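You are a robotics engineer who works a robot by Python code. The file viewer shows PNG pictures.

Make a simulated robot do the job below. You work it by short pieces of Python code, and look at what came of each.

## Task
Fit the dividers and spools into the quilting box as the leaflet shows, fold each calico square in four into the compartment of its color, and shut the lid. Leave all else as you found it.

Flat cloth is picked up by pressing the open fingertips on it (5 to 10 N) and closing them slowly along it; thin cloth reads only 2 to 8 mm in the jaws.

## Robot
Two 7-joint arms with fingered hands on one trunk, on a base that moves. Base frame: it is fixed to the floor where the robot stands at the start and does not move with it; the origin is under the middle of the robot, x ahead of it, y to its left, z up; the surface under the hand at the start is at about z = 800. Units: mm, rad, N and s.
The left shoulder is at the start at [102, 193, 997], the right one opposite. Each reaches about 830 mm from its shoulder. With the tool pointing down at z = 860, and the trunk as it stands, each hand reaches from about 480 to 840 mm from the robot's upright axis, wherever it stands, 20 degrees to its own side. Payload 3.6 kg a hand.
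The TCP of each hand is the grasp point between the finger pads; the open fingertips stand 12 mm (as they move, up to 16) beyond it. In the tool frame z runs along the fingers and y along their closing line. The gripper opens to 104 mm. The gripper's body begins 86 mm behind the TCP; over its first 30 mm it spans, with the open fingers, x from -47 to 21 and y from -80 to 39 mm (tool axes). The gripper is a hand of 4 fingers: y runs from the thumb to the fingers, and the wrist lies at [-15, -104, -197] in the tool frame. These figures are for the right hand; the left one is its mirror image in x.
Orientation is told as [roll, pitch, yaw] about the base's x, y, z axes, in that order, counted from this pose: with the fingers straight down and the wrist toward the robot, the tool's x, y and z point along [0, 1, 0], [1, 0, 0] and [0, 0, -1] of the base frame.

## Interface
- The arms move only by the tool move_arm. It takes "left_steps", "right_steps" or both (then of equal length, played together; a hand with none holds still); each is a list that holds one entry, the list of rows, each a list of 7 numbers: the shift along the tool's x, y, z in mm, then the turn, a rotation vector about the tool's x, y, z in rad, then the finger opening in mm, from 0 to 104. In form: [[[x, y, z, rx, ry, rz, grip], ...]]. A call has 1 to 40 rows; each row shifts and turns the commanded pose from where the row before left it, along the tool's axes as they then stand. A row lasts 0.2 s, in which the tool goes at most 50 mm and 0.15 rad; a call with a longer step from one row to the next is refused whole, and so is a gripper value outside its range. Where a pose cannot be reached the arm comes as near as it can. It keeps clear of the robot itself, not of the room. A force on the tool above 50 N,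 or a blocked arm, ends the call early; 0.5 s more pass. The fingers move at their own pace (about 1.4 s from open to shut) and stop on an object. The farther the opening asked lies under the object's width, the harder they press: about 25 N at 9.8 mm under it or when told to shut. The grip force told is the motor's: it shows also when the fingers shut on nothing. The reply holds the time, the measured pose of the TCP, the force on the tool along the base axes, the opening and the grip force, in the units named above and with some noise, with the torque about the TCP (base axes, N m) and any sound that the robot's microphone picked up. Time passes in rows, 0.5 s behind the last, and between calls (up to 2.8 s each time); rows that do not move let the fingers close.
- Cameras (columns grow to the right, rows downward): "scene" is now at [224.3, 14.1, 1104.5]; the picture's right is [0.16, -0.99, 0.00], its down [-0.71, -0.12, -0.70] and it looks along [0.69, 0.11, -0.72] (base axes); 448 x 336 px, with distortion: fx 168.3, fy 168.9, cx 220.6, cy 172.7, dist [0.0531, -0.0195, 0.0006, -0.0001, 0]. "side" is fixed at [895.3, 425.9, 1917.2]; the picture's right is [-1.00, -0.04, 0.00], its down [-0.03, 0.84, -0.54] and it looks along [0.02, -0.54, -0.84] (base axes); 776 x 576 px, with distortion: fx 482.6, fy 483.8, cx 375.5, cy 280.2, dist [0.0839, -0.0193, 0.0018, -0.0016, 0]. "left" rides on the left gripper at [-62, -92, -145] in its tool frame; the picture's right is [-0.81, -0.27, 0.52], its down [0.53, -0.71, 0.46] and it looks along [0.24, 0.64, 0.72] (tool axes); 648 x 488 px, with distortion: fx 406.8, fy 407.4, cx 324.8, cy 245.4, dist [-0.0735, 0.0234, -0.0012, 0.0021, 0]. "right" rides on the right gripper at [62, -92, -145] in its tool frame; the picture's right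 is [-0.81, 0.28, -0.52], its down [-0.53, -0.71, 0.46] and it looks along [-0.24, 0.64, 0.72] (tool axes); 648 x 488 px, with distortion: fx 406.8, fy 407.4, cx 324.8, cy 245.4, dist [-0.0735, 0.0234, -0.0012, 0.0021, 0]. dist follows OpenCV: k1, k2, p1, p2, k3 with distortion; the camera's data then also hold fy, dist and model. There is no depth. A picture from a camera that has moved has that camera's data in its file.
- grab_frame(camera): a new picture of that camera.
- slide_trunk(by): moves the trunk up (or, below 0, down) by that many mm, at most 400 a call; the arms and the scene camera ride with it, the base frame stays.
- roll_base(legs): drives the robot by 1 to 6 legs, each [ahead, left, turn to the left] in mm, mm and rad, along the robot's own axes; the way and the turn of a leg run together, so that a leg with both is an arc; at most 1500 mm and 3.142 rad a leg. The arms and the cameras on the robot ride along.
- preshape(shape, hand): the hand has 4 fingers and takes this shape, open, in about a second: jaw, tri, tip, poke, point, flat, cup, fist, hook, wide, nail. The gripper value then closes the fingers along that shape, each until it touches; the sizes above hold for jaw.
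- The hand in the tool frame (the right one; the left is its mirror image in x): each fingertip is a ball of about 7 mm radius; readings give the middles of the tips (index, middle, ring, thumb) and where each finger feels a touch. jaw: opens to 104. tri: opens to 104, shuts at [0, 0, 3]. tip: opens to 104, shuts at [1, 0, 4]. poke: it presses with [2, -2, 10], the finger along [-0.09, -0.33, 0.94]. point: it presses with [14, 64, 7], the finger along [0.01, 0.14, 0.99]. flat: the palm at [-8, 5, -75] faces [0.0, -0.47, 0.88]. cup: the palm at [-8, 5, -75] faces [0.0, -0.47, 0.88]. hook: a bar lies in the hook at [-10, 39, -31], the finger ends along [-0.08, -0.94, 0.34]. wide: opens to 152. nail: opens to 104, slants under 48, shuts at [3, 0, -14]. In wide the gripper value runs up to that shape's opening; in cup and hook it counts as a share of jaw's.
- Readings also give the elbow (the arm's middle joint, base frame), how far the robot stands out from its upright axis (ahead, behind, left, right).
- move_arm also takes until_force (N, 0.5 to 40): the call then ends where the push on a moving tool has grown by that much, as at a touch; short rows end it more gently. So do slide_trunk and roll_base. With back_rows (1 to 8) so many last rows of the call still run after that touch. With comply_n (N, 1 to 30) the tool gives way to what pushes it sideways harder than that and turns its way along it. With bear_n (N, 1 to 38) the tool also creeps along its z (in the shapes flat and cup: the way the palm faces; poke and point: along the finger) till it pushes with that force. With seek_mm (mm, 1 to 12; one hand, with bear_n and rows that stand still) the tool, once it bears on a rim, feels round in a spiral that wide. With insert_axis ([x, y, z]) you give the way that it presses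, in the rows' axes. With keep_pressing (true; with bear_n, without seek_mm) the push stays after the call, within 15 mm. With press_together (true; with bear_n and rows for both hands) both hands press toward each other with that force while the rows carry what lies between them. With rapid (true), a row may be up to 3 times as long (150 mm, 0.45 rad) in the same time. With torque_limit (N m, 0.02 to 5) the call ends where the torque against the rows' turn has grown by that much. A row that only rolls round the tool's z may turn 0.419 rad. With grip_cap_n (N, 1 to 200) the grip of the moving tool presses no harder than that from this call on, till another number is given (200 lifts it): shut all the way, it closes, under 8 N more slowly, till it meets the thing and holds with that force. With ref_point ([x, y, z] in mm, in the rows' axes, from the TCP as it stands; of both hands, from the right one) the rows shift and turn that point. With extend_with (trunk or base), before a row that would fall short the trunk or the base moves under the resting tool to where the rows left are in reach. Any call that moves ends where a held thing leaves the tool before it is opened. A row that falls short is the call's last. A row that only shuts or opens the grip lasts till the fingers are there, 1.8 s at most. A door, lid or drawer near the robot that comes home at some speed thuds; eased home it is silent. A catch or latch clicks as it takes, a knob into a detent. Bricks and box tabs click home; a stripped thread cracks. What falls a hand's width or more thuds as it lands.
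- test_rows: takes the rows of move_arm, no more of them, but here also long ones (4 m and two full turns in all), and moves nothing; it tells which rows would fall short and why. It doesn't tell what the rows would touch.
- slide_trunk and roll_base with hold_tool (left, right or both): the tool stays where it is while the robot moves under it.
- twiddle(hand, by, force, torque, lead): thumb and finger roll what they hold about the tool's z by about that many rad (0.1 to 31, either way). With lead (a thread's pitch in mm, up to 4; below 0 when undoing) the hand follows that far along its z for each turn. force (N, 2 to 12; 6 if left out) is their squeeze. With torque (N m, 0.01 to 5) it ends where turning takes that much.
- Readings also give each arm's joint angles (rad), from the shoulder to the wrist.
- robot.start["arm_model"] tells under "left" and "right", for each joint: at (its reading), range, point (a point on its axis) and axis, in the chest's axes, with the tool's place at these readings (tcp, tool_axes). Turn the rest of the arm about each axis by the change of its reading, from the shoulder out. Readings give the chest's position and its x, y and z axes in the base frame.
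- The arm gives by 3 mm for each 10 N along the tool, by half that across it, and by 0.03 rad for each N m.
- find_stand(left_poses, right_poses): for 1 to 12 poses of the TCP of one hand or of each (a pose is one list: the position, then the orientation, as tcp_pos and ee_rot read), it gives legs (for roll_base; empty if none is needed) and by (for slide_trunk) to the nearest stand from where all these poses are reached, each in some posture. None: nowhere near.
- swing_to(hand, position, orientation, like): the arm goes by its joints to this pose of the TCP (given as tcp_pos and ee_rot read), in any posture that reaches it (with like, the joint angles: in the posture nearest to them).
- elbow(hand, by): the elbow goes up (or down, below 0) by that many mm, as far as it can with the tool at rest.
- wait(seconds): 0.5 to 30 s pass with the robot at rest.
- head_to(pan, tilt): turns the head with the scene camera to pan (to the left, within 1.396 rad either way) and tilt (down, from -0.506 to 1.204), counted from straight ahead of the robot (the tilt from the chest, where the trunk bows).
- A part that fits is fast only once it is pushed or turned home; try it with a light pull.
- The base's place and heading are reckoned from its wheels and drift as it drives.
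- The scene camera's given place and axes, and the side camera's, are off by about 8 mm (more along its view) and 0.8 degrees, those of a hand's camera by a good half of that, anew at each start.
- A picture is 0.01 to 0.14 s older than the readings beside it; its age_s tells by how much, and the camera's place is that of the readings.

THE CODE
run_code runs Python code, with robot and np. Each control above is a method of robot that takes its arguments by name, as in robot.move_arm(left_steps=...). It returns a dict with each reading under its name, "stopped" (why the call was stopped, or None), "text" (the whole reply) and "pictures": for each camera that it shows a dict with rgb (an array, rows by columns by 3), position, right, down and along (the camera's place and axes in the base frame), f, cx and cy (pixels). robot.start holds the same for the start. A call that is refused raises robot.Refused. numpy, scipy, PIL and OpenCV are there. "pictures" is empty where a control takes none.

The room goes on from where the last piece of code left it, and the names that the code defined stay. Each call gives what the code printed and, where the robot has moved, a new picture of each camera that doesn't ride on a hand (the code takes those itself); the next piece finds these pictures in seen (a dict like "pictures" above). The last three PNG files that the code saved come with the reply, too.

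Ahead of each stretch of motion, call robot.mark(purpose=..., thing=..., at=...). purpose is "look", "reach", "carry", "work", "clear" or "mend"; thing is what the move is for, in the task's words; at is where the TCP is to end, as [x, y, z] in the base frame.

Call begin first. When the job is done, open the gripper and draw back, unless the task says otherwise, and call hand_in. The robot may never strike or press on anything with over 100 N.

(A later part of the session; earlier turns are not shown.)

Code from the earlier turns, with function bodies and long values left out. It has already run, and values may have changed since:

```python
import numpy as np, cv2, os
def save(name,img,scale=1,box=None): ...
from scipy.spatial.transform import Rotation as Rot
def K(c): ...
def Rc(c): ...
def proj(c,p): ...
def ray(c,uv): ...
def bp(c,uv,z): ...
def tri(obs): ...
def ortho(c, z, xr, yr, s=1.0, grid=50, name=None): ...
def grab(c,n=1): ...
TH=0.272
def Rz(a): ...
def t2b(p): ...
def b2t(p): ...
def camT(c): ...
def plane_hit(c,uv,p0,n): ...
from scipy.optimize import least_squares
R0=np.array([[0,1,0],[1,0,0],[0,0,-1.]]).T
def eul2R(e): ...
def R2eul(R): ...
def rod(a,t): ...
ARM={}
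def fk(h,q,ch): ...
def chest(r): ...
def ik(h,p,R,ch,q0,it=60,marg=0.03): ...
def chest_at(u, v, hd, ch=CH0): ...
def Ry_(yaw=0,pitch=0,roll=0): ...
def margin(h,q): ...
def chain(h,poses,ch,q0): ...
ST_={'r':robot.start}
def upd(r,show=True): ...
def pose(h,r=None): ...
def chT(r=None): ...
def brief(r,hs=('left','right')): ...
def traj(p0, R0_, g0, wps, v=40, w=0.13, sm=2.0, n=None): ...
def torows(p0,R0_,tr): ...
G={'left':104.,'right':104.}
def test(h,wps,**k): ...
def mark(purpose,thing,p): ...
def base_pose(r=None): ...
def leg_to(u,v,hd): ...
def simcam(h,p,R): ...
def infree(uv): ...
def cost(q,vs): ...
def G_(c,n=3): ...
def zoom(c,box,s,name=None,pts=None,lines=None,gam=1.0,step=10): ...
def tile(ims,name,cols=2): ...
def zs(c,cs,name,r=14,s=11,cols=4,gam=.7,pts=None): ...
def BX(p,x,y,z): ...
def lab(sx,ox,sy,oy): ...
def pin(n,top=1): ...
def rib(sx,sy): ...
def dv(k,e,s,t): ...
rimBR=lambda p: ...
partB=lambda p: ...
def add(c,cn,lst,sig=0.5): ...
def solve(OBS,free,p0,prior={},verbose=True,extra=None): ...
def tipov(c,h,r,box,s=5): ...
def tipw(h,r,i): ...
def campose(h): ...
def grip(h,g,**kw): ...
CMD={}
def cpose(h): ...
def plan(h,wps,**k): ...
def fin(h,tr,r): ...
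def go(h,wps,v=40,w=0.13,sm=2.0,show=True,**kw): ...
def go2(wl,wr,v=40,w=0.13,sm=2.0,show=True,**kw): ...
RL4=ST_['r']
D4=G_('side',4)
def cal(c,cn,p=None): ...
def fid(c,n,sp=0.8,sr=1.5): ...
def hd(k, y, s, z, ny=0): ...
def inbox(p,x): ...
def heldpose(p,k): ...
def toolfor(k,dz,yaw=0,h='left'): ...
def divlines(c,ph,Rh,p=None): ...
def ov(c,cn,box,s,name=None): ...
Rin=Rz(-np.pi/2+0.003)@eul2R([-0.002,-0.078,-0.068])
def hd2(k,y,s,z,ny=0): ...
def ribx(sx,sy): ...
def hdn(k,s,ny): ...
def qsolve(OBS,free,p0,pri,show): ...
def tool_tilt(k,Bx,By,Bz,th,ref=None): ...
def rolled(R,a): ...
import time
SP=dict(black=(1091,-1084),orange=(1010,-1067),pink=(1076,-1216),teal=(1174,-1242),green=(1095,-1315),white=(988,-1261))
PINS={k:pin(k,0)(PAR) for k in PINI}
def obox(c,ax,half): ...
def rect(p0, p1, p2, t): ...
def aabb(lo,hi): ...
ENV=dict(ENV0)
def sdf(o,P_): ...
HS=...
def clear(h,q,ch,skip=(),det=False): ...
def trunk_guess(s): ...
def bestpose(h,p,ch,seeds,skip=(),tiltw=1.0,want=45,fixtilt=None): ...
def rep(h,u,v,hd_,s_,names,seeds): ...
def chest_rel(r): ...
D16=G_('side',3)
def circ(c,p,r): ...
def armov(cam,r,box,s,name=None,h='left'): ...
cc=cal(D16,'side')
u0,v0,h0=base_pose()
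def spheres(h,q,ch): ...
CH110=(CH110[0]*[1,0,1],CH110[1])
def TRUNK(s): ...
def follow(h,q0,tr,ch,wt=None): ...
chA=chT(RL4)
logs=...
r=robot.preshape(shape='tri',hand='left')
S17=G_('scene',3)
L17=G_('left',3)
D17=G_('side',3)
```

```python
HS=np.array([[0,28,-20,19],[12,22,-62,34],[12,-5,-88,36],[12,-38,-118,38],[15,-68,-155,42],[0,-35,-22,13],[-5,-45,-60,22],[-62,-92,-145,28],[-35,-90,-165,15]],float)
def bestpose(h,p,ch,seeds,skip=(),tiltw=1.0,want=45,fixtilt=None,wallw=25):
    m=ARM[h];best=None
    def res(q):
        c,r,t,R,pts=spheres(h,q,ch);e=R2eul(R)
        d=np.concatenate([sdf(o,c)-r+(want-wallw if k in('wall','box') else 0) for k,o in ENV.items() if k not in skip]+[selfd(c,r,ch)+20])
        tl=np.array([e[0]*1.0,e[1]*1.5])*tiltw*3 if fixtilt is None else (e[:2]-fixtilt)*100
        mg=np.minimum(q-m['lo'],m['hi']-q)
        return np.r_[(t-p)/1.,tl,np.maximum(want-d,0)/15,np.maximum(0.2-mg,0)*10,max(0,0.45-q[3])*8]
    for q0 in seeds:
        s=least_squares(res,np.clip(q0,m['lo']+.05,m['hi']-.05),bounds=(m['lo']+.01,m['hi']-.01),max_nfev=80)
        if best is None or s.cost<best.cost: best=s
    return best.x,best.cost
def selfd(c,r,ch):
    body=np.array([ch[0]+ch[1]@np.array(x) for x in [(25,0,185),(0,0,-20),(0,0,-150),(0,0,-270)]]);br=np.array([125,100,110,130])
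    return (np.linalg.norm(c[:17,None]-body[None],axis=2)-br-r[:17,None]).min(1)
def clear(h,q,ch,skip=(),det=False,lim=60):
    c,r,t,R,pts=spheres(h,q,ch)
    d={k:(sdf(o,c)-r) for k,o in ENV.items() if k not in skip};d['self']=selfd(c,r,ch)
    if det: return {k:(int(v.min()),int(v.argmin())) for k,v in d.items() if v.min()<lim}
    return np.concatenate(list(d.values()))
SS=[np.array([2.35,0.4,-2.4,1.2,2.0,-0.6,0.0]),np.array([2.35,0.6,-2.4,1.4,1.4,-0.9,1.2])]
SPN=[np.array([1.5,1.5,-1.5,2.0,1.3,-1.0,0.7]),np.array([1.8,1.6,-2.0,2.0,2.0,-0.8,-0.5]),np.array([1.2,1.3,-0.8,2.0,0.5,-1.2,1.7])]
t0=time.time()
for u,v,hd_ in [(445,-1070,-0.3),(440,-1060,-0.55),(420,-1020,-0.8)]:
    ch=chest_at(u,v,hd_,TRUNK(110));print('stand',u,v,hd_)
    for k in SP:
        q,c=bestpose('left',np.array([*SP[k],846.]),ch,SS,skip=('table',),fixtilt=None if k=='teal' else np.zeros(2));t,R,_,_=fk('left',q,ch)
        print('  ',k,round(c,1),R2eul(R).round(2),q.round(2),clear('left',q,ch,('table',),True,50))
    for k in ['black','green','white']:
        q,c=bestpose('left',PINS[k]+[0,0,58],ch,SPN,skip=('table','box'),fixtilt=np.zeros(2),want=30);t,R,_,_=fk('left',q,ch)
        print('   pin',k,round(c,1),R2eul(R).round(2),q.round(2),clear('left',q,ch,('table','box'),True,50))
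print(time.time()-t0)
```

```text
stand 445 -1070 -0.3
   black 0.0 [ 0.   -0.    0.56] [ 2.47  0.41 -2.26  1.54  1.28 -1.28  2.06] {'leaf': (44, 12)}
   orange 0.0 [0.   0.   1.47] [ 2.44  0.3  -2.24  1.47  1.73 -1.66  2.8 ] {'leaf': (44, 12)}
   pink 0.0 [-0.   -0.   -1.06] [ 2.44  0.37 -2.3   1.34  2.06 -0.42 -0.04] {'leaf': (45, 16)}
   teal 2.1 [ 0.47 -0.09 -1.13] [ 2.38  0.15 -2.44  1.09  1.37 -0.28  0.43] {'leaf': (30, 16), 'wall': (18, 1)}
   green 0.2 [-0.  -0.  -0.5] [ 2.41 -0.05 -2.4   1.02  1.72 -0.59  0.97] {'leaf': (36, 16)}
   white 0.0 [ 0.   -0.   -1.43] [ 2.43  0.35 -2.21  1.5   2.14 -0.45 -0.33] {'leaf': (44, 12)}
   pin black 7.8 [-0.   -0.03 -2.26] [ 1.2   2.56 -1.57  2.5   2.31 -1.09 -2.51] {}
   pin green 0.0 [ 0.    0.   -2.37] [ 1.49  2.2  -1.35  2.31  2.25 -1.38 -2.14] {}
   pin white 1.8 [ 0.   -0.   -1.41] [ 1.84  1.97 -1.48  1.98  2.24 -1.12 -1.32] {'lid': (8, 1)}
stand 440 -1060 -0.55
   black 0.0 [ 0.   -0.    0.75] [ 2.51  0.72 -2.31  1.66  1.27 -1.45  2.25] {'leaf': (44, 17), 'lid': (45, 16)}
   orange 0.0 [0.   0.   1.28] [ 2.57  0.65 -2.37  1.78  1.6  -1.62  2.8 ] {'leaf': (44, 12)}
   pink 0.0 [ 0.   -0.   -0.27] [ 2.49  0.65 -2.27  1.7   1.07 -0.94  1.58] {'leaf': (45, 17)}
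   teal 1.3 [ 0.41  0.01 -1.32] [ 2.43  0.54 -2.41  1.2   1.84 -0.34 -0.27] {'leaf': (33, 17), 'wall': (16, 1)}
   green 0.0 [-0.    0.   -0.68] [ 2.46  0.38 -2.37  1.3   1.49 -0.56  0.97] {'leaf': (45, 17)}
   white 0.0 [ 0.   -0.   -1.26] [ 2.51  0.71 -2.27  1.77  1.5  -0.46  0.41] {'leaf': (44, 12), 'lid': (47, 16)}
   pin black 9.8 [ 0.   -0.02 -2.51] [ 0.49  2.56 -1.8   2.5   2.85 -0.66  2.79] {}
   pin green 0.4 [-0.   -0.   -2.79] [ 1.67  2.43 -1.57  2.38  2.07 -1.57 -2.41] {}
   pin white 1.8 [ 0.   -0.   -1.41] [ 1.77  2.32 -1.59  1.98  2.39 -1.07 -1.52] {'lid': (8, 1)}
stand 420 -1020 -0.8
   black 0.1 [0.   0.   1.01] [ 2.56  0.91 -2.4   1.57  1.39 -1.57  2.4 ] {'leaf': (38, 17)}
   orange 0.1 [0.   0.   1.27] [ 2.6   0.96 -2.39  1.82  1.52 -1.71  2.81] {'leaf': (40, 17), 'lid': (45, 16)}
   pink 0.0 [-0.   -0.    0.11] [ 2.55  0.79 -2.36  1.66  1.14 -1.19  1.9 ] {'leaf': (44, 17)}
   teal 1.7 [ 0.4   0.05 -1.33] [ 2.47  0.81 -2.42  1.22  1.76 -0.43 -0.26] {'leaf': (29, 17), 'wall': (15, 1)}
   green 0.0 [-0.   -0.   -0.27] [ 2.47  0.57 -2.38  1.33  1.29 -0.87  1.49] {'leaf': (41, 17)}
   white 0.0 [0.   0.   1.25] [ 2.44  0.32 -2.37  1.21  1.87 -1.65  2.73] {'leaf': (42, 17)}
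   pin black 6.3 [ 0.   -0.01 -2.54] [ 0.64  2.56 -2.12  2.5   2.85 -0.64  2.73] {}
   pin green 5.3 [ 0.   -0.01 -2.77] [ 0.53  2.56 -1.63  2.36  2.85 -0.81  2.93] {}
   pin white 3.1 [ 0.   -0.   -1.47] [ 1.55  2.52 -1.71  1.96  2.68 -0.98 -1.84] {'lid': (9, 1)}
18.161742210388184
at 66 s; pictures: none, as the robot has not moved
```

```python
from scipy.sparse import lil_matrix
def fkv(h,Q,ch):
    m=ARM[h];N=len(Q);R=np.tile(ch[1],(N,1,1));t=np.tile(ch[0],(N,1));pts=np.zeros((N,7,3));axs=np.zeros((N,7,3))
    for i in range(7):
        p=R@m['pt'][i]+t;pts[:,i]=p;axs[:,i]=R@m['ax'][i]
        a=m['ax'][i];Kx=np.array([[0,-a[2],a[1]],[a[2],0,-a[0]],[-a[1],a[0],0]]);th=(Q[:,i]-m['at'][i])[:,None,None]
        R=R@(np.eye(3)+np.sin(th)*Kx+(1-np.cos(th))*(Kx@Kx));t=p-R@m['pt'][i]
    return R@m['tcp']+t,R@m['R'],pts,axs
HS2=np.r_[HS,[[0,0,0,24]],[[0,0,25,24]]]
RAD=np.r_[HS2[:,3],[52,54,64,67,60,42,48,60],[48,46,46,48,58]]
def sphv(h,Q,ch):
    t,R,pts,axs=fkv(h,Q,ch);hs=HS2[:,:3].copy()
    if h=='right': hs[:,0]*=-1
    W=pts[:,5];E=pts[:,3];S=pts[:,1];a=pts[:,4]-W;a/=np.linalg.norm(a,axis=1)[:,None]
    fa=[W+a*d for d in (0,55,85,115,150,195)]+[(W+a*195+E)/2,E]+[E+(S-E)*f for f in (.2,.4,.6,.8,1)]
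    return np.concatenate([np.einsum('nij,kj->nki',R,hs)+t[:,None],np.stack(fa,1)],1),t,R,pts,axs
def clearv(h,Q,ch,C=None):
    if C is None: C=sphv(h,Q,ch)[0]
    d={k:sdf(o,C)-RAD for k,o in ENV.items()}
    body=np.array([ch[0]+ch[1]@np.array(x) for x in [(25,0,185),(0,0,-20),(0,0,-150),(0,0,-270)]]);br=np.array([125,100,110,130])
    s=(np.linalg.norm(C[:,:,None]-body[None,None],axis=3)-br-RAD[None,:,None]).min(2);s[:,19:]=500;d['self']=s
    return d
WANT=dict(leaf=50,wedge=40,lid=35,wall=25,table=25,basket=40,table2=20,box=12,self=15)
def nullv(t,pts,axs):
    J=np.concatenate([np.cross(axs,t[:,None]-pts)/300,axs],2).transpose(0,2,1)
    n=np.stack([(-1)**i*np.linalg.det(np.delete(J,i,2)) for i in range(7)],1)
    return n/np.linalg.norm(n,axis=1)[:,None]
def chainopt(h,ch,nodes,Q0,fix0=False,nfev=60,wn=12,verbose=0):
    # node: dict(p=,tilt=(roll,pitch)|None,yaw=,same=prev orientation,carry=bool,near=bool,tie=index with the same tilt)
    m=ARM[h];N=len(nodes);q0=Q0[0].copy()
    carry=np.array([n.get('carry',False) for n in nodes]);near=np.array([n.get('near',False) for n in nodes])
    def cost_c(C,carry,near):
        d=clearv(h,None,ch,C);o=[]
        for k,v in d.items():
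            x=np.maximum(WANT[k]-v,0)/12;x[~carry,10]=0
            if k in('table','box','table2'): x[np.ix_(near,[0,5,9,10])]=0
            if k in('lid','wall'): x[np.ix_(near,[0,1,2,5,9,10])]*=0.4
            o.append(np.sqrt((x**2).sum(1)+1e-9))
        return np.stack(o,1)
    def res(x):
        Q=x.reshape(N,7);C,t,R,pts,axs=sphv(h,Q,ch);E=Rot.from_matrix(R@R0.T).as_euler('xyz')
        Qm=(Q[1:]+Q[:-1])/2;Cm,tm,Rm,pm,am=sphv(h,Qm,ch);dq=np.diff(Q,axis=0)
        a=np.zeros((N,9))
        for i,n in enumerate(nodes):
            if 'p' in n: a[i,:3]=(t[i]-n['p'])/1.5
            if n.get('tilt') is not None: a[i,3:5]=(E[i,:2]-n['tilt'])*n.get('tw',60)
            elif 'p' not in n: a[i,3:5]=E[i,:2]*n.get('tw',0.5)
            if 'yaw' in n: a[i,5]=(E[i,2]-n['yaw'])*n.get('yw',30)
            if n.get('same'): a[i,6:9]=Rot.from_matrix(R[i]@R[i-1].T).as_rotvec()*60
        mg=np.maximum(0.22-np.minimum(Q-m['lo'],m['hi']-Q),0)*8
        nodeR=np.c_[a,mg,np.maximum(0.5-Q[:,3],0)*8,cost_c(C,carry,near)]
        edge=np.c_[dq*1.2,np.diff(t,axis=0)/130,(nullv(tm,pm,am)*dq).sum(1)*wn,cost_c(Cm,carry[1:]&carry[:-1],near[1:]|near[:-1])]
        res.sh=(nodeR.shape[1],edge.shape[1])
        return np.r_[nodeR.ravel(),edge.ravel(),(Q[0]-q0)*(100 if fix0 else 0)]
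    r0_=res(Q0.ravel());a,b=res.sh;S=lil_matrix((len(r0_),N*7),dtype=int)
    for i in range(N): S[i*a:(i+1)*a,max(i-1,0)*7:(i+1)*7]=1
    for i in range(N-1): S[N*a+i*b:N*a+(i+1)*b,i*7:(i+2)*7]=1
    S[-7:,:7]=1
    S=S.tocsc();x=Q0.ravel().copy();lam=1.;r=r0_
    import scipy.sparse as sp,scipy.sparse.linalg as spl
    Sc=S.tocoo()
    for it in range(nfev):
        D=np.stack([(res(x+1e-5*((np.arange(N*7)%14)==g))-r)/1e-5 for g in range(14)],1)
        J=sp.csc_matrix((D[Sc.row,Sc.col%14],(Sc.row,Sc.col)),shape=S.shape);Hh=J.T@J;g=J.T@r
        for _ in range(8):
            dx=-spl.spsolve(Hh+lam*sp.identity(N*7,format='csc'),g);r2=res(x+dx)
            if r2@r2<r@r: break
            lam*=4
        else: break
        imp=r@r-r2@r2;x+=dx;r=r2;lam=max(lam/4,1e-3)
        if imp<1e-3: break
    return x.reshape(N,7),r@r
def dense(Q,k=6): return np.concatenate([np.linspace(Q[i],Q[i+1],k,endpoint=False) for i in range(len(Q)-1)]+[Q[-1:]])
def minclear(h,Q,ch,carry=True,lim=60,skip=('table','box','table2')):
    d=clearv(h,Q,ch);o={}
    for k,v in d.items():
        v=v.copy()
        if not carry: v[:,10]=999
        if k in skip: v[:,[0,5,9,10]]=999
        if v.min()<lim: i=np.unravel_index(v.argmin(),v.shape);o[k]=(int(v.min()),int(i[0]),int(i[1]))
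    m=ARM[h];o['marg']=round(float(np.minimum(Q-m['lo'],m['hi']-Q).min()),2);return o
ORDER=['orange','pink','white','black','teal','green']
def build(ch,order,ztil=0.42):
    nodes=[];Q=[];legs=[]
    qv,_=ik('left',np.array([860,-1080,1150.]),Ry_(-0.6,-0.35),ch,[2.4,0.8,-2.0,1.8,1.6,-1.2,0.5])
    def via(qa,qb,carry,n=6):
        for f in np.linspace(0,1,n+2)[1:-1]:
            Q.append(qa+(qv-qa)*f*2 if f<.5 else qv+(qb-qv)*(f*2-1));nodes.append(dict(carry=carry))
    Q.append(qv.copy());nodes.append(dict())
    for k in order:
        tl=np.array([ztil,0]) if k=='teal' else np.zeros(2)
        pg=np.array([*SP[k],846.]);qg,_=ik('left',pg,eul2R([*tl,-1.1 if k in('teal','white') else -0.5]),ch,SS[0])
        pp=PINS[k]+[0,0,58];yp=-1.5 if k in ('white','pink','orange') else -1.9
        qp,_=ik('left',pp,eul2R([*tl,yp]),ch,[1.9,2.0,-1.7,2.1,2.2,-1.0,-1.4])
        i0=len(Q)-1
        if len(Q)>1: via(Q[-1],qg,False)
        else: Q.append((qv+qg)/2);nodes.append(dict())
        Q+= [qg.copy(),qg.copy(),qg.copy()];nodes+=[dict(p=pg+[0,0,62],tilt=tl,near=True),dict(p=pg,same=True,near=True),dict(p=pg+[0,0,62],same=True,near=True,carry=True)]
        legs.append((k,'fetch',i0,len(Q)-2));i0=len(Q)-2
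        via(qg,qp,True)
        Q+= [qp.copy(),qp.copy(),qp.copy()];nodes+=[dict(p=pp+[0,0,50],tilt=tl,near=True,carry=True),dict(p=pp,same=True,near=True),dict(p=pp+[0,0,35],same=True,near=True)]
        legs.append((k,'carry',i0,len(Q)-2))
    return nodes,np.array(Q),legs
def report(Q,legs,ch):
    for k,kind,a,b in legs:
        t,R,_,_=fk('left',Q[b],ch);print(' ',k,kind,R2eul(R).round(2),Q[b].round(2),minclear('left',dense(Q[a:b+1]),ch,kind=='carry',45))
SOL={}
t0=time.time()
for st in [(455,-1110,-0.1)]:
    ch=chest_at(*st,TRUNK(110));nodes,Q0,legs=build(ch,ORDER)
    Q,c=chainopt('left',ch,nodes,Q0,wn=2,nfev=40);Q,c=chainopt('left',ch,nodes,Q,nfev=60);SOL[st]=(nodes,Q,legs)
    print(st,c,time.time()-t0);report(Q,legs,ch)
```

```text
(455, -1110, -0.1) 216.43371179744523 36.88992261886597
  orange fetch [ 0.    0.02 -2.15] [ 2.38  0.44 -2.25  1.2   2.7  -1.17 -1.75] {'leaf': (34, 18, 17), 'lid': (30, 14, 16), 'marg': 0.14}
  orange carry [-0.   -0.   -0.92] [ 2.16  2.23 -1.7   2.31  1.98 -1.04 -0.89] {'leaf': (34, 0, 17), 'lid': (29, 22, 11), 'box': (32, 54, 1), 'marg': 0.16}
  pink fetch [ 0.    0.   -0.78] [ 2.44  0.18 -2.26  1.36  1.69 -0.45  0.54] {'leaf': (25, 20, 4), 'lid': (-20, 19, 7), 'box': (8, 10, 7), 'self': (12, 24, 11), 'marg': 0.12}
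  pink carry [-0.  -0.  -0.7] [ 2.3   2.11 -1.78  2.28  1.76 -0.99 -0.51] {'leaf': (19, 26, 2), 'wedge': (29, 28, 10), 'lid': (11, 27, 2), 'box': (21, 30, 6), 'marg': 0.19}
  white fetch [-0.    0.01 -1.4 ] [ 2.43  0.16 -2.2   1.43  2.31 -0.47 -0.48] {'leaf': (17, 10, 2), 'wedge': (37, 8, 9), 'lid': (11, 9, 2), 'box': (22, 6, 6), 'marg': 0.19}
  white carry [ 0.01 -0.   -1.25] [ 2.51  1.78 -1.97  1.92  2.05 -1.22 -1.11] {'leaf': (36, 0, 14), 'lid': (6, 54, 1), 'box': (32, 54, 1), 'marg': 0.19}
  black fetch [ 0.    0.02 -0.73] [ 2.55  0.44 -2.44  1.5   1.9  -0.36  0.26] {'leaf': (35, 48, 15), 'lid': (11, 0, 1), 'marg': 0.13}
  black carry [-0.   -0.01 -2.01] [ 2.21  2.43 -1.72  2.4   2.08 -1.77 -1.88] {'leaf': (35, 0, 15), 'lid': (34, 16, 15), 'box': (32, 54, 1), 'self': (14, 30, 1), 'marg': 0.11}
  teal fetch [ 0.44 -0.03 -1.04] [ 2.38 -0.15 -2.55  0.89  2.02 -0.32 -0.03] {'leaf': (22, 48, 18), 'lid': (28, 13, 9), 'wall': (10, 44, 1), 'marg': 0.02}
  teal carry [ 0.42 -0.   -2.29] [ 2.34  2.39 -1.78  2.26  2.16 -1.76 -2.36] {'leaf': (22, 0, 18), 'lid': (25, 37, 10), 'wall': (9, 4, 10), 'box': (32, 54, 1), 'marg': 0.02}
  green fetch [-0.   -0.01 -0.53] [ 2.42 -0.24 -2.44  0.96  1.92 -0.51  0.78] {'leaf': (35, 48, 18), 'lid': (43, 24, 14), 'self': (38, 42, 18), 'marg': 0.13}
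  green carry [-0.    0.   -1.35] [ 2.67  2.35 -1.88  2.28  1.96 -1.65 -1.18] {'leaf': (35, 0, 18), 'lid': (27, 32, 10), 'box': (32, 54, 1), 'self': (38, 6, 18), 'marg': 0.13}
at 66 s; pictures: none, as the robot has not moved
```

```python
ENV['gap']=rect((895,-808,806),(880,-895,806),(900,-808,1065),3);WANT['gap']=20
def build(ch,order,ztil=0.42,nv=8):
    nodes=[];Q=[];legs=[]
    qv,_=ik('left',np.array([860,-1100,1170.]),Ry_(-1.0,-0.5),ch,[2.4,0.8,-2.0,1.8,1.6,-1.2,0.5])
    qf,_=ik('left',np.array([740,-880,1100.]),Ry_(-1.2,-0.4),ch,qv)
    def via(qa,qb,carry,out):
        ks=np.array([qa,qf,qv,qb] if out else [qa,qv,qf,qb])
        for f in np.linspace(0,3,nv+2)[1:-1]:
            Q.append(np.array([np.interp(f,range(4),ks[:,j]) for j in range(7)]));nodes.append(dict(carry=carry))
    Q.append(qv.copy());nodes.append(dict())
    for k in order:
        tl=np.array([ztil,0]) if k=='teal' else np.zeros(2)
        pg=np.array([*SP[k],846.]);qg,_=ik('left',pg,eul2R([*tl,-1.2 if k in('teal','white') else -0.7]),ch,SS[0])
        pp=PINS[k]+[0,0,58];yp=-1.4 if k in ('white','pink','orange') else -1.9
        qp,_=ik('left',pp,eul2R([*tl,yp]),ch,[2.3,2.1,-1.8,2.2,2.1,-1.3,-1.4])
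        i0=len(Q)-1
        if len(Q)>1: via(Q[-1],qg,False,True)
        else:
            for f in (.33,.66): Q.append(qv+(qg-qv)*f);nodes.append(dict())
        Q+= [qg.copy(),qg.copy(),qg.copy()];nodes+=[dict(p=pg+[0,0,62],tilt=tl,near=True),dict(p=pg,same=True,near=True),dict(p=pg+[0,0,62],same=True,near=True,carry=True)]
        legs.append((k,'fetch',i0,len(Q)-2));i0=len(Q)-2
        via(qg,qp,True,False)
        Q+= [qp.copy(),qp.copy(),qp.copy()];nodes+=[dict(p=pp+[0,0,50],tilt=tl,near=True,carry=True),dict(p=pp,same=True,near=True),dict(p=pp+[0,0,35],same=True,near=True)]
        legs.append((k,'carry',i0,len(Q)-2))
    return nodes,np.array(Q),legs
t0=time.time()
for st,s_ in [((455,-1110,-0.1),110),((450,-1100,-0.28),110),((450,-1100,-0.2),160)]:
    ch=chest_at(*st,TRUNK(s_));nodes,Q0,legs=build(ch,ORDER)
    Q,c=chainopt('left',ch,nodes,Q0,wn=2,nfev=30);Q,c=chainopt('left',ch,nodes,Q,nfev=50);SOL[st]=(nodes,Q,legs)
    print(st,s_,c,time.time()-t0);report(Q,legs,ch)
```

```text
(455, -1110, -0.1) 110 133.9349031848477 35.24153423309326
  orange fetch [ 0.    0.02 -2.16] [ 2.39  0.44 -2.26  1.2   2.71 -1.17 -1.76] {'leaf': (35, 24, 17), 'lid': (31, 20, 16), 'gap': (27, 24, 17), 'marg': 0.13}
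  orange carry [-0.    0.   -1.21] [ 2.51  2.17 -1.87  2.21  1.97 -1.38 -1.07] {'leaf': (35, 0, 17), 'lid': (31, 3, 16), 'box': (32, 66, 1), 'gap': (27, 0, 17), 'marg': 0.15}
  pink fetch [ 0.    0.   -0.85] [ 2.44  0.17 -2.29  1.33  1.84 -0.42  0.35] {'lid': (33, 37, 14), 'marg': 0.22}
  pink carry [-0.    0.   -0.91] [ 2.51  2.07 -1.91  2.19  1.84 -1.17 -0.74] {'lid': (33, 23, 14), 'box': (32, 66, 1), 'gap': (37, 57, 1), 'marg': 0.21}
  white fetch [-0.    0.01 -1.49] [ 2.43  0.15 -2.22  1.39  2.47 -0.5  -0.7 ] {'leaf': (39, 60, 15), 'lid': (31, 35, 11), 'gap': (15, 17, 9), 'marg': 0.19}
  white carry [-0.   -0.01 -0.32] [ 2.38  1.98 -1.86  2.3   1.37 -0.93  0.14] {'leaf': (39, 0, 15), 'lid': (0, 66, 1), 'box': (32, 66, 1), 'gap': (17, 66, 1), 'marg': 0.2}
  black fetch [ 0.    0.01 -0.92] [ 2.5   0.46 -2.39  1.42  2.26 -0.4  -0.3 ] {'leaf': (35, 60, 15), 'lid': (5, 0, 1), 'gap': (15, 14, 0), 'marg': 0.18}
  black carry [-0.   -0.01 -2.05] [ 2.15  2.41 -1.71  2.4   2.08 -1.74 -1.93] {'leaf': (35, 0, 15), 'lid': (33, 6, 15), 'box': (32, 66, 1), 'gap': (25, 0, 15), 'self': (13, 35, 1), 'marg': 0.1}
  teal fetch [ 0.44 -0.03 -1.05] [ 2.38 -0.15 -2.55  0.88  2.05 -0.31 -0.07] {'leaf': (22, 60, 18), 'lid': (32, 37, 15), 'wall': (11, 56, 1), 'self': (21, 24, 1), 'marg': 0.02}
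  teal carry [ 0.42 -0.   -2.32] [ 2.29  2.37 -1.77  2.26  2.16 -1.74 -2.39] {'leaf': (22, 0, 18), 'lid': (34, 27, 15), 'wall': (9, 4, 10), 'box': (32, 66, 1), 'self': (17, 38, 1), 'marg': 0.02}
  green fetch [-0.   -0.01 -0.57] [ 2.42 -0.24 -2.45  0.95  1.97 -0.49  0.71] {'leaf': (35, 60, 18), 'self': (29, 24, 1), 'marg': 0.12}
  green carry [-0.    0.   -1.35] [ 2.66  2.35 -1.88  2.28  1.96 -1.64 -1.18] {'leaf': (35, 0, 18), 'lid': (41, 31, 14), 'box': (32, 66, 1), 'self': (38, 6, 18), 'marg': 0.12}
(450, -1100, -0.28) 110 142.55634405367834 71.86105298995972
  orange fetch [ 0.    0.01 -2.46] [ 2.43  0.59 -2.33  1.22  2.69 -1.31 -1.98] {'leaf': (36, 24, 18), 'lid': (32, 24, 17), 'gap': (33, 24, 18), 'marg': 0.16}
  orange carry [-0.    0.   -1.47] [ 2.53  2.35 -1.8   2.17  2.01 -1.61 -1.29] {'leaf': (36, 0, 18), 'lid': (30, 25, 14), 'box': (32, 66, 1), 'gap': (33, 0, 18), 'marg': 0.17}
  pink fetch [ 0.    0.   -0.87] [ 2.45  0.45 -2.26  1.49  1.6  -0.46  0.51] {'lid': (29, 31, 11), 'gap': (13, 17, 9), 'marg': 0.21}
  pink carry [-0.    0.   -1.15] [ 2.63  2.3  -1.85  2.13  1.89 -1.46 -0.98] {'lid': (33, 23, 15), 'box': (32, 66, 1), 'gap': (39, 64, 1), 'marg': 0.21}
  white fetch [-0.    0.   -1.43] [ 2.44  0.41 -2.21  1.58  2.1  -0.45 -0.32] {'lid': (28, 31, 11), 'gap': (15, 16, 9), 'marg': 0.19}
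  white carry [-0.   -0.01 -0.36] [ 2.45  2.28 -1.82  2.31  1.44 -1.04 -0.04] {'lid': (0, 66, 1), 'box': (32, 66, 1), 'gap': (12, 49, 10), 'marg': 0.2}
  black fetch [ 0.    0.02 -0.66] [ 2.61  0.7  -2.47  1.66  1.5  -0.43  0.66] {'leaf': (38, 60, 14), 'lid': (5, 0, 1), 'gap': (14, 16, 9), 'marg': 0.1}
  black carry [-0.01 -0.02 -2.48] [ 1.94  2.54 -1.68  2.46  2.   -1.75 -2.29] {'leaf': (38, 0, 14), 'lid': (31, 0, 17), 'box': (32, 66, 1), 'gap': (28, 0, 15), 'self': (13, 35, 1), 'marg': -0.02}
  teal fetch [ 0.43 -0.   -1.16] [ 2.41  0.16 -2.45  1.07  1.84 -0.32 -0.06] {'leaf': (38, 60, 18), 'lid': (34, 37, 17), 'wall': (12, 57, 1), 'gap': (40, 13, 7), 'self': (27, 25, 1), 'marg': 0.0}
  teal carry [ 0.42 -0.   -2.8 ] [ 1.97  2.41 -1.69  2.26  2.13 -1.77 -2.83] {'leaf': (38, 0, 18), 'lid': (34, 24, 17), 'wall': (8, 3, 10), 'box': (32, 66, 1), 'gap': (20, 48, 7), 'self': (20, 36, 1), 'marg': 0.11}
  green fetch [ 0.   -0.   -0.73] [ 2.43  0.07 -2.37  1.13  1.82 -0.47  0.63] {'lid': (33, 34, 17), 'gap': (38, 12, 7), 'self': (19, 24, 1), 'marg': 0.13}
  green carry [-0.   -0.   -1.88] [ 2.34  2.37 -1.74  2.23  2.08 -1.72 -1.66] {'lid': (33, 29, 15), 'box': (32, 66, 1), 'self': (32, 36, 1), 'marg': 0.19}
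(450, -1100, -0.2) 160 110.41994079480776 101.25183987617493
  orange fetch [ 0.    0.01 -2.25] [ 2.22  0.5  -2.23  1.11  2.66 -1.2  -1.87] {'leaf': (43, 24, 17), 'lid': (32, 24, 17), 'gap': (37, 24, 17), 'marg': 0.19}
  orange carry [-0.    0.   -1.37] [ 2.54  2.26 -2.03  2.15  1.89 -1.42 -1.26] {'leaf': (43, 0, 17), 'lid': (32, 0, 17), 'box': (32, 66, 1), 'gap': (37, 0, 17), 'marg': 0.16}
  pink fetch [ 0.   0.  -0.9] [ 2.24  0.31 -2.19  1.29  1.69 -0.43  0.31] {'lid': (34, 35, 14), 'marg': 0.22}
  pink carry [-0.    0.   -1.18] [ 2.55  2.13 -2.08  2.07  1.87 -1.24 -1.07] {'lid': (32, 26, 14), 'box': (32, 66, 1), 'gap': (13, 49, 10), 'marg': 0.21}
  white fetch [-0.   0.  -1.5] [ 2.23  0.26 -2.16  1.35  2.26 -0.49 -0.63] {'leaf': (44, 60, 15), 'lid': (32, 34, 14), 'gap': (15, 7, 1), 'marg': 0.2}
  white carry [-0.   -0.01 -0.33] [ 2.48  2.13 -2.09  2.27  1.24 -0.9   0.09] {'leaf': (44, 0, 15), 'lid': (0, 66, 1), 'box': (32, 66, 1), 'gap': (14, 49, 10), 'marg': 0.2}
  black fetch [ 0.    0.01 -0.81] [ 2.37  0.56 -2.4   1.45  1.86 -0.32  0.14] {'leaf': (42, 60, 14), 'lid': (5, 0, 1), 'gap': (15, 16, 9), 'marg': 0.16}
  black carry [-0.   -0.01 -2.31] [ 2.08  2.4  -1.9   2.4   1.89 -1.68 -2.11] {'leaf': (42, 0, 14), 'lid': (33, 6, 15), 'box': (32, 66, 1), 'gap': (33, 0, 14), 'marg': 0.07}
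  teal fetch [ 0.43 -0.01 -1.1 ] [ 2.18 -0.02 -2.45  0.8   1.95 -0.32 -0.17] {'leaf': (27, 60, 18), 'lid': (34, 34, 15), 'wall': (11, 56, 1), 'marg': 0.08}
  teal carry [ 0.42 -0.   -2.58] [ 2.21  2.35 -1.93  2.21  2.02 -1.72 -2.63] {'leaf': (27, 0, 18), 'lid': (33, 26, 15), 'wall': (8, 3, 10), 'box': (32, 66, 1), 'marg': 0.12}
  green fetch [ 0.   -0.   -0.67] [ 2.23 -0.11 -2.41  0.88  1.91 -0.45  0.57] {'leaf': (41, 60, 18), 'marg': 0.16}
  green carry [-0.   -0.   -1.68] [ 2.57  2.35 -2.02  2.2   1.9  -1.66 -1.5 ] {'leaf': (41, 0, 18), 'box': (32, 66, 1), 'marg': 0.16}
at 66 s; pictures: none, as the robot has not moved
```

```python
mark('reach','orange spool',(800,-1000,1160))
r=upd(robot.slide_trunk(by=40),False);CMD.clear();CH150=chest_rel(r);print(CH150[0],np.arcsin(CH150[1][0,2]),r['stands out'])
stB=(449,-1100,-0.22);chB=chest_at(*stB,CH150)
nodes,Q,legs=SOL[(450,-1100,-0.2)]
nodes=[dict(n) for n in nodes];nodes[0]=dict(p=np.array([880,-1060,1150.]))
for k,kind,a,b in legs:
    if k=='white' and kind=='carry': nodes[b]['yaw']=-1.5;nodes[b]['yw']=5
Q,c=chainopt('left',chB,nodes,Q,nfev=50);print(c);report(Q,legs,chB);CHAIN=(nodes,Q,legs)
chN=chT();t,R,pts,_=fk('left',Q[0],chN);print(Q[0],t,R2eul(R),pts[[3,5]])
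qn=np.array(r['left_joint angles']);print(minclear('left',dense(np.array([qn,Q[0]]),20),chN,False,200))
print(fkv('left',dense(np.array([qn,Q[0]]),6),chN)[0].round(0).tolist())
u0,v0,h0=base_pose()
for f in np.linspace(0,1,5):
    ch=chest_at(u0+(stB[0]-u0)*f,v0+(stB[1]-v0)*f,h0+(stB[2]-h0)*f,CH150)
    print(minclear('left',Q[:1],ch,False,120),minclear('right',np.array([r['right_joint angles']]),ch,False,150))
```

```text
[  58.57    1.77 1150.1 ] 0.5271361224901119 [543.0, 267.0, 534.0, 549.0]
125.03325727453378
  orange fetch [ 0.    0.01 -2.33] [ 2.24  0.52 -2.24  1.12  2.66 -1.24 -1.92] {'leaf': (42, 24, 18), 'lid': (32, 23, 17), 'gap': (37, 24, 17), 'marg': 0.19}
  orange carry [-0.  -0.  -1.9] [ 2.48  2.08 -2.03  2.07  2.   -1.61 -1.64] {'leaf': (42, 0, 18), 'lid': (32, 2, 17), 'box': (32, 66, 1), 'gap': (37, 0, 17), 'marg': 0.17}
  pink fetch [ 0.  0. -1.] [ 2.27  0.34 -2.22  1.3   1.87 -0.42  0.08] {'lid': (33, 38, 15), 'marg': 0.25}
  pink carry [-0.   -0.   -1.47] [ 2.54  2.06 -2.06  2.    1.97 -1.39 -1.32] {'lid': (34, 28, 14), 'box': (32, 66, 1), 'gap': (15, 49, 10), 'marg': 0.21}
  white fetch [-0.    0.   -1.51] [ 2.26  0.3  -2.15  1.4   2.23 -0.49 -0.6 ] {'lid': (32, 34, 14), 'gap': (16, 7, 1), 'marg': 0.2}
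  white carry [ 0.03 -0.02 -1.4 ] [ 2.56  1.92 -2.12  1.87  2.03 -1.27 -1.31] {'lid': (10, 66, 1), 'box': (33, 66, 1), 'gap': (0, 62, 1), 'marg': 0.2}
  black fetch [ 0.    0.01 -0.78] [ 2.42  0.59 -2.43  1.5   1.74 -0.32  0.29] {'leaf': (43, 60, 14), 'lid': (16, 0, 1), 'gap': (0, 0, 1), 'marg': 0.14}
  black carry [-0.   -0.02 -2.36] [ 2.03  2.42 -1.86  2.43  1.91 -1.69 -2.16] {'leaf': (43, 0, 14), 'lid': (32, 6, 15), 'box': (32, 66, 1), 'gap': (33, 0, 14), 'self': (42, 36, 1), 'marg': 0.05}
  teal fetch [ 0.43 -0.01 -1.14] [ 2.22  0.03 -2.43  0.86  1.95 -0.32 -0.21] {'leaf': (30, 60, 18), 'lid': (34, 33, 15), 'wall': (12, 56, 1), 'marg': 0.06}
  teal carry [ 0.42 -0.   -2.66] [ 2.13  2.34 -1.88  2.23  2.04 -1.72 -2.69] {'leaf': (30, 0, 18), 'lid': (34, 26, 15), 'wall': (8, 3, 10), 'box': (32, 66, 1), 'marg': 0.13}
  green fetch [ 0.   -0.   -0.75] [ 2.26 -0.06 -2.4   0.93  1.98 -0.43  0.43] {'leaf': (42, 60, 18), 'lid': (38, 32, 15), 'marg': 0.17}
  green carry [-0.   -0.   -1.76] [ 2.54  2.35 -1.98  2.21  1.93 -1.7  -1.55] {'leaf': (42, 0, 18), 'lid': (40, 30, 14), 'box': (32, 66, 1), 'marg': 0.17}
[ 2.772  0.78  -1.846  1.627  2.66  -1.791 -2.472] [ 562.59  -739.561 1149.982] [0.471 0.225 3.082] [[ 415.828 -481.925 1284.757]
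 [ 628.185 -667.151 1351.27 ]]
{'self': (112, 20, 1), 'marg': 0.05}
[[602.0, -560.0, 1073.0], [609.0, -608.0, 1089.0], [607.0, -651.0, 1104.0], [600.0, -687.0, 1117.0], [588.0, -714.0, 1128.0], [575.0, -731.0, 1138.0], [563.0, -740.0, 1150.0]]
{'self': (112, 0, 1), 'marg': 0.2} {'marg': 0.0}
{'self': (112, 0, 1), 'marg': 0.2} {'marg': 0.0}
{'self': (112, 0, 1), 'marg': 0.2} {'marg': 0.0}
{'leaf': (75, 0, 9), 'wedge': (110, 0, 9), 'lid': (84, 0, 7), 'gap': (119, 0, 9), 'self': (112, 0, 1), 'marg': 0.2} {'marg': 0.0}
{'leaf': (66, 0, 9), 'wedge': (114, 0, 9), 'lid': (90, 0, 15), 'self': (112, 0, 1), 'marg': 0.2} {'marg': 0.0}
at 67 s; pictures: scene, side
```

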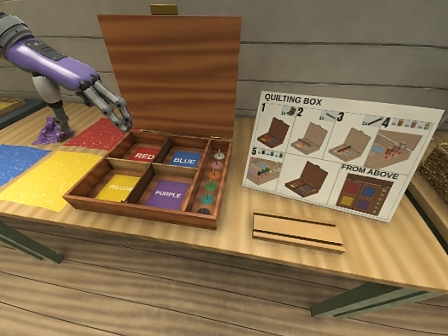

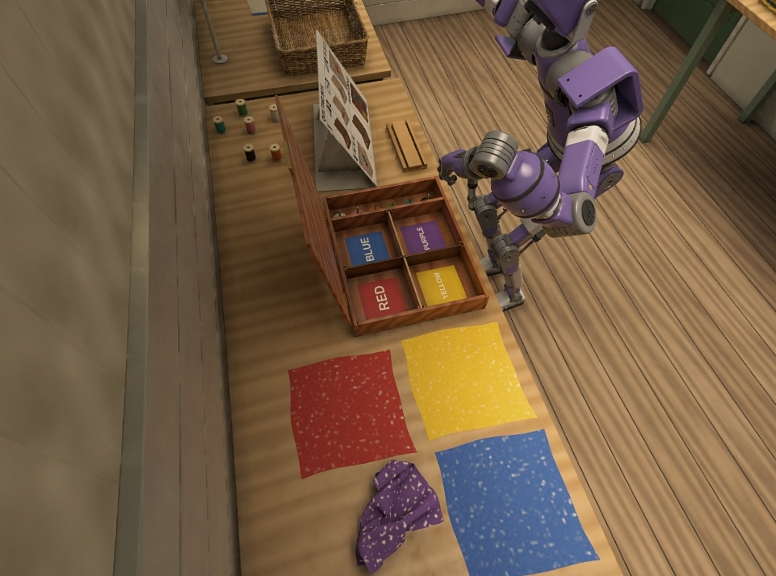

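```python
nodes[0]=dict(p=np.array([900,-1065,1150.]),yaw=-2.0,yw=8)
Q,c=chainopt('left',chB,nodes,Q,nfev=40);print(c);report(Q,legs[:2],chB);CHAIN=(nodes,Q,legs)
t,R,pts,_=fk('left',Q[0],chN);print(Q[0],t,R2eul(R),pts[[3,5]])
print(minclear('left',dense(np.array([qn,Q[0]]),20),chN,False,200))
ok=True
for f in np.linspace(0,1,7):
    ch=chest_at(u0+(stB[0]-u0)*f,v0+(stB[1]-v0)*f,h0+(stB[2]-h0)*f,CH150)
    m=minclear('left',Q[:1],ch,False,100);print(m);ok&=all(v[0]>45 for k,v in m.items() if k!='marg')
def swing(h,q,ch=None):
    t,R,_,_=fk(h,q,ch or chT())
    r=robot.swing_to(hand=h,position=[float(x) for x in t2b(t)],orientation=[float(x) for x in R2eul(Rz(TH)@R)],like=[float(x) for x in q])
    upd(r,False);CMD.pop(h,None);brief(r,(h,));return r
if ok:
    r=swing('left',Q[0])
    if not r['stopped'] and np.abs(np.array(r['left_joint angles'])-Q[0]).max()<0.25:
        leg=leg_to(*stB);print(leg)
        r=upd(robot.roll_base(legs=[leg]));CMD.clear();print(base_pose(),r['stands out'])
        B={c:G_(c,4) for c in ['left','right','scene','side']};RB=r
        save('a.png',B['left']['rgb'],2);save('b.png',B['scene']['rgb'],3);save('c.png',B['right']['rgb'],1.5)
```

```text
208.6322340853555
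  orange fetch [ 0.    0.01 -2.34] [ 2.24  0.52 -2.23  1.12  2.65 -1.25 -1.92] {'leaf': (6, 1, 7), 'wedge': (37, 0, 7), 'lid': (32, 22, 17), 'gap': (36, 24, 17), 'self': (2, 0, 18), 'marg': -0.57}
  orange carry [-0.  -0.  -1.9] [ 2.48  2.08 -2.03  2.07  2.   -1.61 -1.64] {'leaf': (41, 0, 18), 'lid': (32, 2, 17), 'box': (32, 66, 1), 'gap': (36, 0, 17), 'marg': 0.18}
[ 2.83  -0.206 -2.694  2.619  0.844 -2.581 -3.02 ] [ 583.221 -739.634 1150.286] [ 2.053 -1.571 -1.764] [[ 469.819 -756.61  1322.931]
 [ 389.851 -781.44  1045.775]]
{'box': (148, 9, 1), 'self': (2, 20, 18), 'marg': -0.57}
{'self': (2, 0, 18), 'marg': -0.57}
{'self': (2, 0, 18), 'marg': -0.57}
{'self': (2, 0, 18), 'marg': -0.57}
{'self': (2, 0, 18), 'marg': -0.57}
{'leaf': (80, 0, 9), 'self': (2, 0, 18), 'marg': -0.57}
{'leaf': (41, 0, 5), 'wedge': (72, 0, 6), 'self': (2, 0, 18), 'marg': -0.57}
{'leaf': (16, 0, 6), 'wedge': (37, 0, 7), 'self': (2, 0, 18), 'marg': -0.57}
at 67 s; pictures: none, as the robot has not moved
```

```python
Q=Q.copy();q_,e=ik('left',np.array([900,-1065,1150.]),eul2R([0.2,-0.1,-2.0]),chB,Q[3]);print(q_,e)
Q[:4]=np.linspace(q_,Q[3],4)
Q,c=chainopt('left',chB,nodes,Q,nfev=40);print(c);report(Q,legs[:2],chB);CHAIN=(nodes,Q,legs)
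t,R,pts,_=fk('left',Q[0],chN);print(Q[0],t,R2eul(R),pts[[3,5]])
print(minclear('left',dense(np.array([qn,Q[0]]),20),chN,False,200))
ok=True
for f in np.linspace(0,1,7):
    ch=chest_at(u0+(stB[0]-u0)*f,v0+(stB[1]-v0)*f,h0+(stB[2]-h0)*f,CH150)
    m=minclear('left',Q[:1],ch,False,100);print(m);ok&=all(v[0]>45 for k,v in m.items() if k!='marg') and m['marg']>0.1
if ok:
    r=swing('left',Q[0])
    if not r['stopped'] and np.abs(np.array(r['left_joint angles'])-Q[0]).max()<0.25:
        leg=leg_to(*stB);print(leg)
        r=upd(robot.roll_base(legs=[leg]));CMD.clear();print(base_pose(),r['stands out'])
        B={c:G_(c,4) for c in ['left','right','scene','side']};RB=r
        save('a.png',B['left']['rgb'],2);save('b.png',B['scene']['rgb'],3);save('c.png',B['right']['rgb'],1.5)
```

```text
[ 2.921  0.988 -1.997  1.83   2.603 -1.183 -1.115] 0.0005767017591353668
126.57616413846071
  orange fetch [-0.    0.01 -2.32] [ 2.24  0.52 -2.24  1.12  2.65 -1.24 -1.91] {'leaf': (42, 24, 18), 'lid': (31, 22, 17), 'gap': (37, 24, 17), 'marg': 0.17}
  orange carry [-0.   -0.   -1.93] [ 2.47  2.07 -2.03  2.06  2.   -1.61 -1.66] {'leaf': (42, 0, 18), 'lid': (31, 1, 17), 'box': (32, 66, 1), 'gap': (37, 0, 17), 'marg': 0.18}
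[ 2.797  1.519 -2.003  2.296  2.671 -0.473 -1.573] [ 583.211 -739.688 1149.975] [ 0.841 -0.568 -1.78 ] [[ 260.624 -373.796 1158.197]
 [ 483.463 -549.976 1214.148]]
{'self': (125, 20, 1), 'marg': 0.05}
{'marg': 0.17}
{'marg': 0.17}
{'marg': 0.17}
{'marg': 0.17}
{'leaf': (80, 0, 9), 'marg': 0.17}
{'leaf': (59, 0, 9), 'gap': (92, 0, 6), 'marg': 0.17}
{'leaf': (67, 0, 7), 'lid': (77, 0, 11), 'gap': (78, 0, 7), 'marg': 0.17}
t 70.1 stopped: None
  left [ 584.8 -740.4 1149.3] [ 0.837 -0.563 -1.777] F [ 0.3 -0.1 -0.7] M [-0.01 -0.02 -0.01] w 102.1 gf 0.0 q [ 2.53  1.52 -1.73  2.29  2.63 -0.48 -1.53]
at 70 s; pictures: scene, side
```

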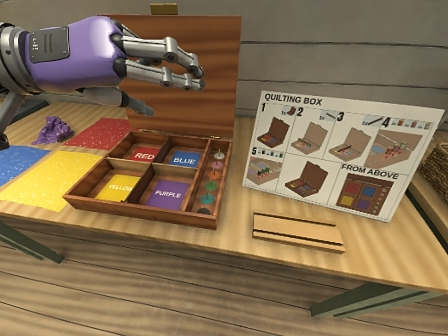

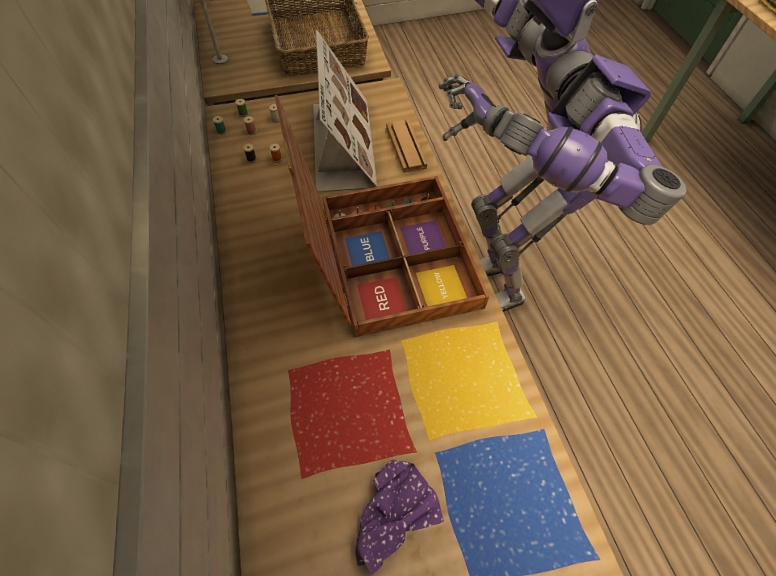

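```python
qn=np.array(ST_['r']['left_joint angles']);ok=True
for f in np.linspace(0,1,7):
    ch=chest_at(u0+(stB[0]-u0)*f,v0+(stB[1]-v0)*f,h0+(stB[2]-h0)*f,CH150)
    m=minclear('left',qn[None],ch,False,100);print(m);ok&=all(v[0]>45 for k,v in m.items() if k!='marg')
n2=[dict(n) for n in nodes];n2[0]=dict();Q2=Q.copy();Q2[0]=qn
Q2,c=chainopt('left',chB,n2,Q2,fix0=True,nfev=40);print(c);report(Q2,legs,chB)
if ok:
    leg=leg_to(*stB);print(leg)
    r=upd(robot.roll_base(legs=[leg]));CMD.clear();print(base_pose(),r['stands out'])
    B={c:G_(c,4) for c in ['left','right','scene','side']};RB=r
    save('a.png',B['left']['rgb'],2);save('b.png',B['scene']['rgb'],3);save('c.png',B['right']['rgb'],1.5)
```

```text
{'marg': 0.22}
{'marg': 0.22}
{'marg': 0.22}
{'marg': 0.22}
{'leaf': (80, 0, 9), 'marg': 0.22}
{'leaf': (59, 0, 9), 'gap': (93, 0, 6), 'marg': 0.22}
{'leaf': (68, 0, 7), 'lid': (77, 0, 11), 'gap': (78, 0, 7), 'marg': 0.22}
130.26958267064745
  orange fetch [-0.    0.01 -2.34] [ 2.22  0.53 -2.19  1.12  2.61 -1.26 -1.9 ] {'leaf': (37, 24, 18), 'lid': (29, 20, 17), 'gap': (32, 24, 17), 'marg': 0.22}
  orange carry [-0.   -0.   -1.94] [ 2.48  2.06 -2.03  2.06  2.   -1.62 -1.67] {'leaf': (37, 0, 18), 'lid': (30, 1, 17), 'box': (32, 66, 1), 'gap': (32, 0, 17), 'marg': 0.18}
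  pink fetch [ 0.    0.   -1.01] [ 2.27  0.34 -2.22  1.29  1.91 -0.42  0.03] {'lid': (33, 38, 15), 'marg': 0.24}
  pink carry [-0.   -0.   -1.62] [ 2.54  2.   -2.08  1.96  2.   -1.45 -1.43] {'lid': (32, 40, 3), 'box': (32, 66, 1), 'gap': (16, 47, 10), 'marg': 0.21}
  white fetch [ 0.    0.   -1.52] [ 2.26  0.3  -2.16  1.39  2.26 -0.49 -0.62] {'lid': (32, 22, 4), 'gap': (16, 13, 9), 'marg': 0.2}
  white carry [ 0.03 -0.02 -1.41] [ 2.56  1.91 -2.12  1.87  2.03 -1.27 -1.32] {'lid': (10, 66, 1), 'box': (33, 66, 1), 'gap': (0, 62, 1), 'marg': 0.2}
  black fetch [ 0.    0.01 -0.78] [ 2.42  0.59 -2.43  1.5   1.75 -0.32  0.28] {'leaf': (43, 60, 14), 'lid': (16, 0, 1), 'gap': (0, 0, 1), 'marg': 0.14}
  black carry [-0.   -0.02 -2.36] [ 2.03  2.42 -1.86  2.43  1.91 -1.69 -2.16] {'leaf': (43, 0, 14), 'lid': (32, 6, 15), 'box': (32, 66, 1), 'gap': (33, 0, 14), 'self': (42, 36, 1), 'marg': 0.05}
  teal fetch [ 0.43 -0.01 -1.14] [ 2.22  0.03 -2.43  0.86  1.96 -0.32 -0.21] {'leaf': (30, 60, 18), 'lid': (34, 33, 15), 'wall': (12, 56, 1), 'marg': 0.06}
  teal carry [ 0.42 -0.   -2.66] [ 2.13  2.34 -1.88  2.23  2.04 -1.72 -2.69] {'leaf': (30, 0, 18), 'lid': (33, 26, 15), 'wall': (8, 3, 10), 'box': (32, 66, 1), 'self': (44, 36, 1), 'marg': 0.13}
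  green fetch [ 0.   -0.   -0.75] [ 2.26 -0.06 -2.4   0.93  1.99 -0.43  0.43] {'leaf': (42, 60, 18), 'lid': (37, 32, 15), 'marg': 0.17}
  green carry [-0.   -0.   -1.76] [ 2.54  2.35 -1.98  2.21  1.93 -1.7  -1.55] {'leaf': (42, 0, 18), 'lid': (40, 30, 14), 'box': (32, 66, 1), 'marg': 0.17}
[316.99456463657367, -189.2205293766626, -0.23899999999999996]
t 76.9 stopped: stopped in leg 1: the robot was blocked (the scanner: something stands in the base's way); the commanded pose is now the measured one
  left [  878.4 -1042.2  1149.9] [ 0.84  -0.564 -1.998] F [ 0.3 -0.2 -0.8] M [ 0.02  0.03 -0.02] w 102.1 gf 0.1 q [ 2.53  1.52 -1.73  2.3   2.63 -0.48 -1.53]
  right [  810.1 -1551.2  1281. ] [ 0.384  0.074 -0.302] F [ 0.2 -0.5 -0.4] M [-0.   -0.01  0.03] w 103.7 gf 0.1 q [ 2.39  1.07 -0.72  1.31 -1.63  2.01 -2.61]
  | stops so far: 1
  | stopped in leg 1: the robot was blocked (the scanner: something stands in the base's way); the commanded pose is now the measured one
(np.float64(430.0104075058756), np.float64(-1085.0159904059622), -0.201) [542.0, 267.0, 569.0, 549.0]
at 77 s; pictures: scene, side, a.png, b.png, c.png
```

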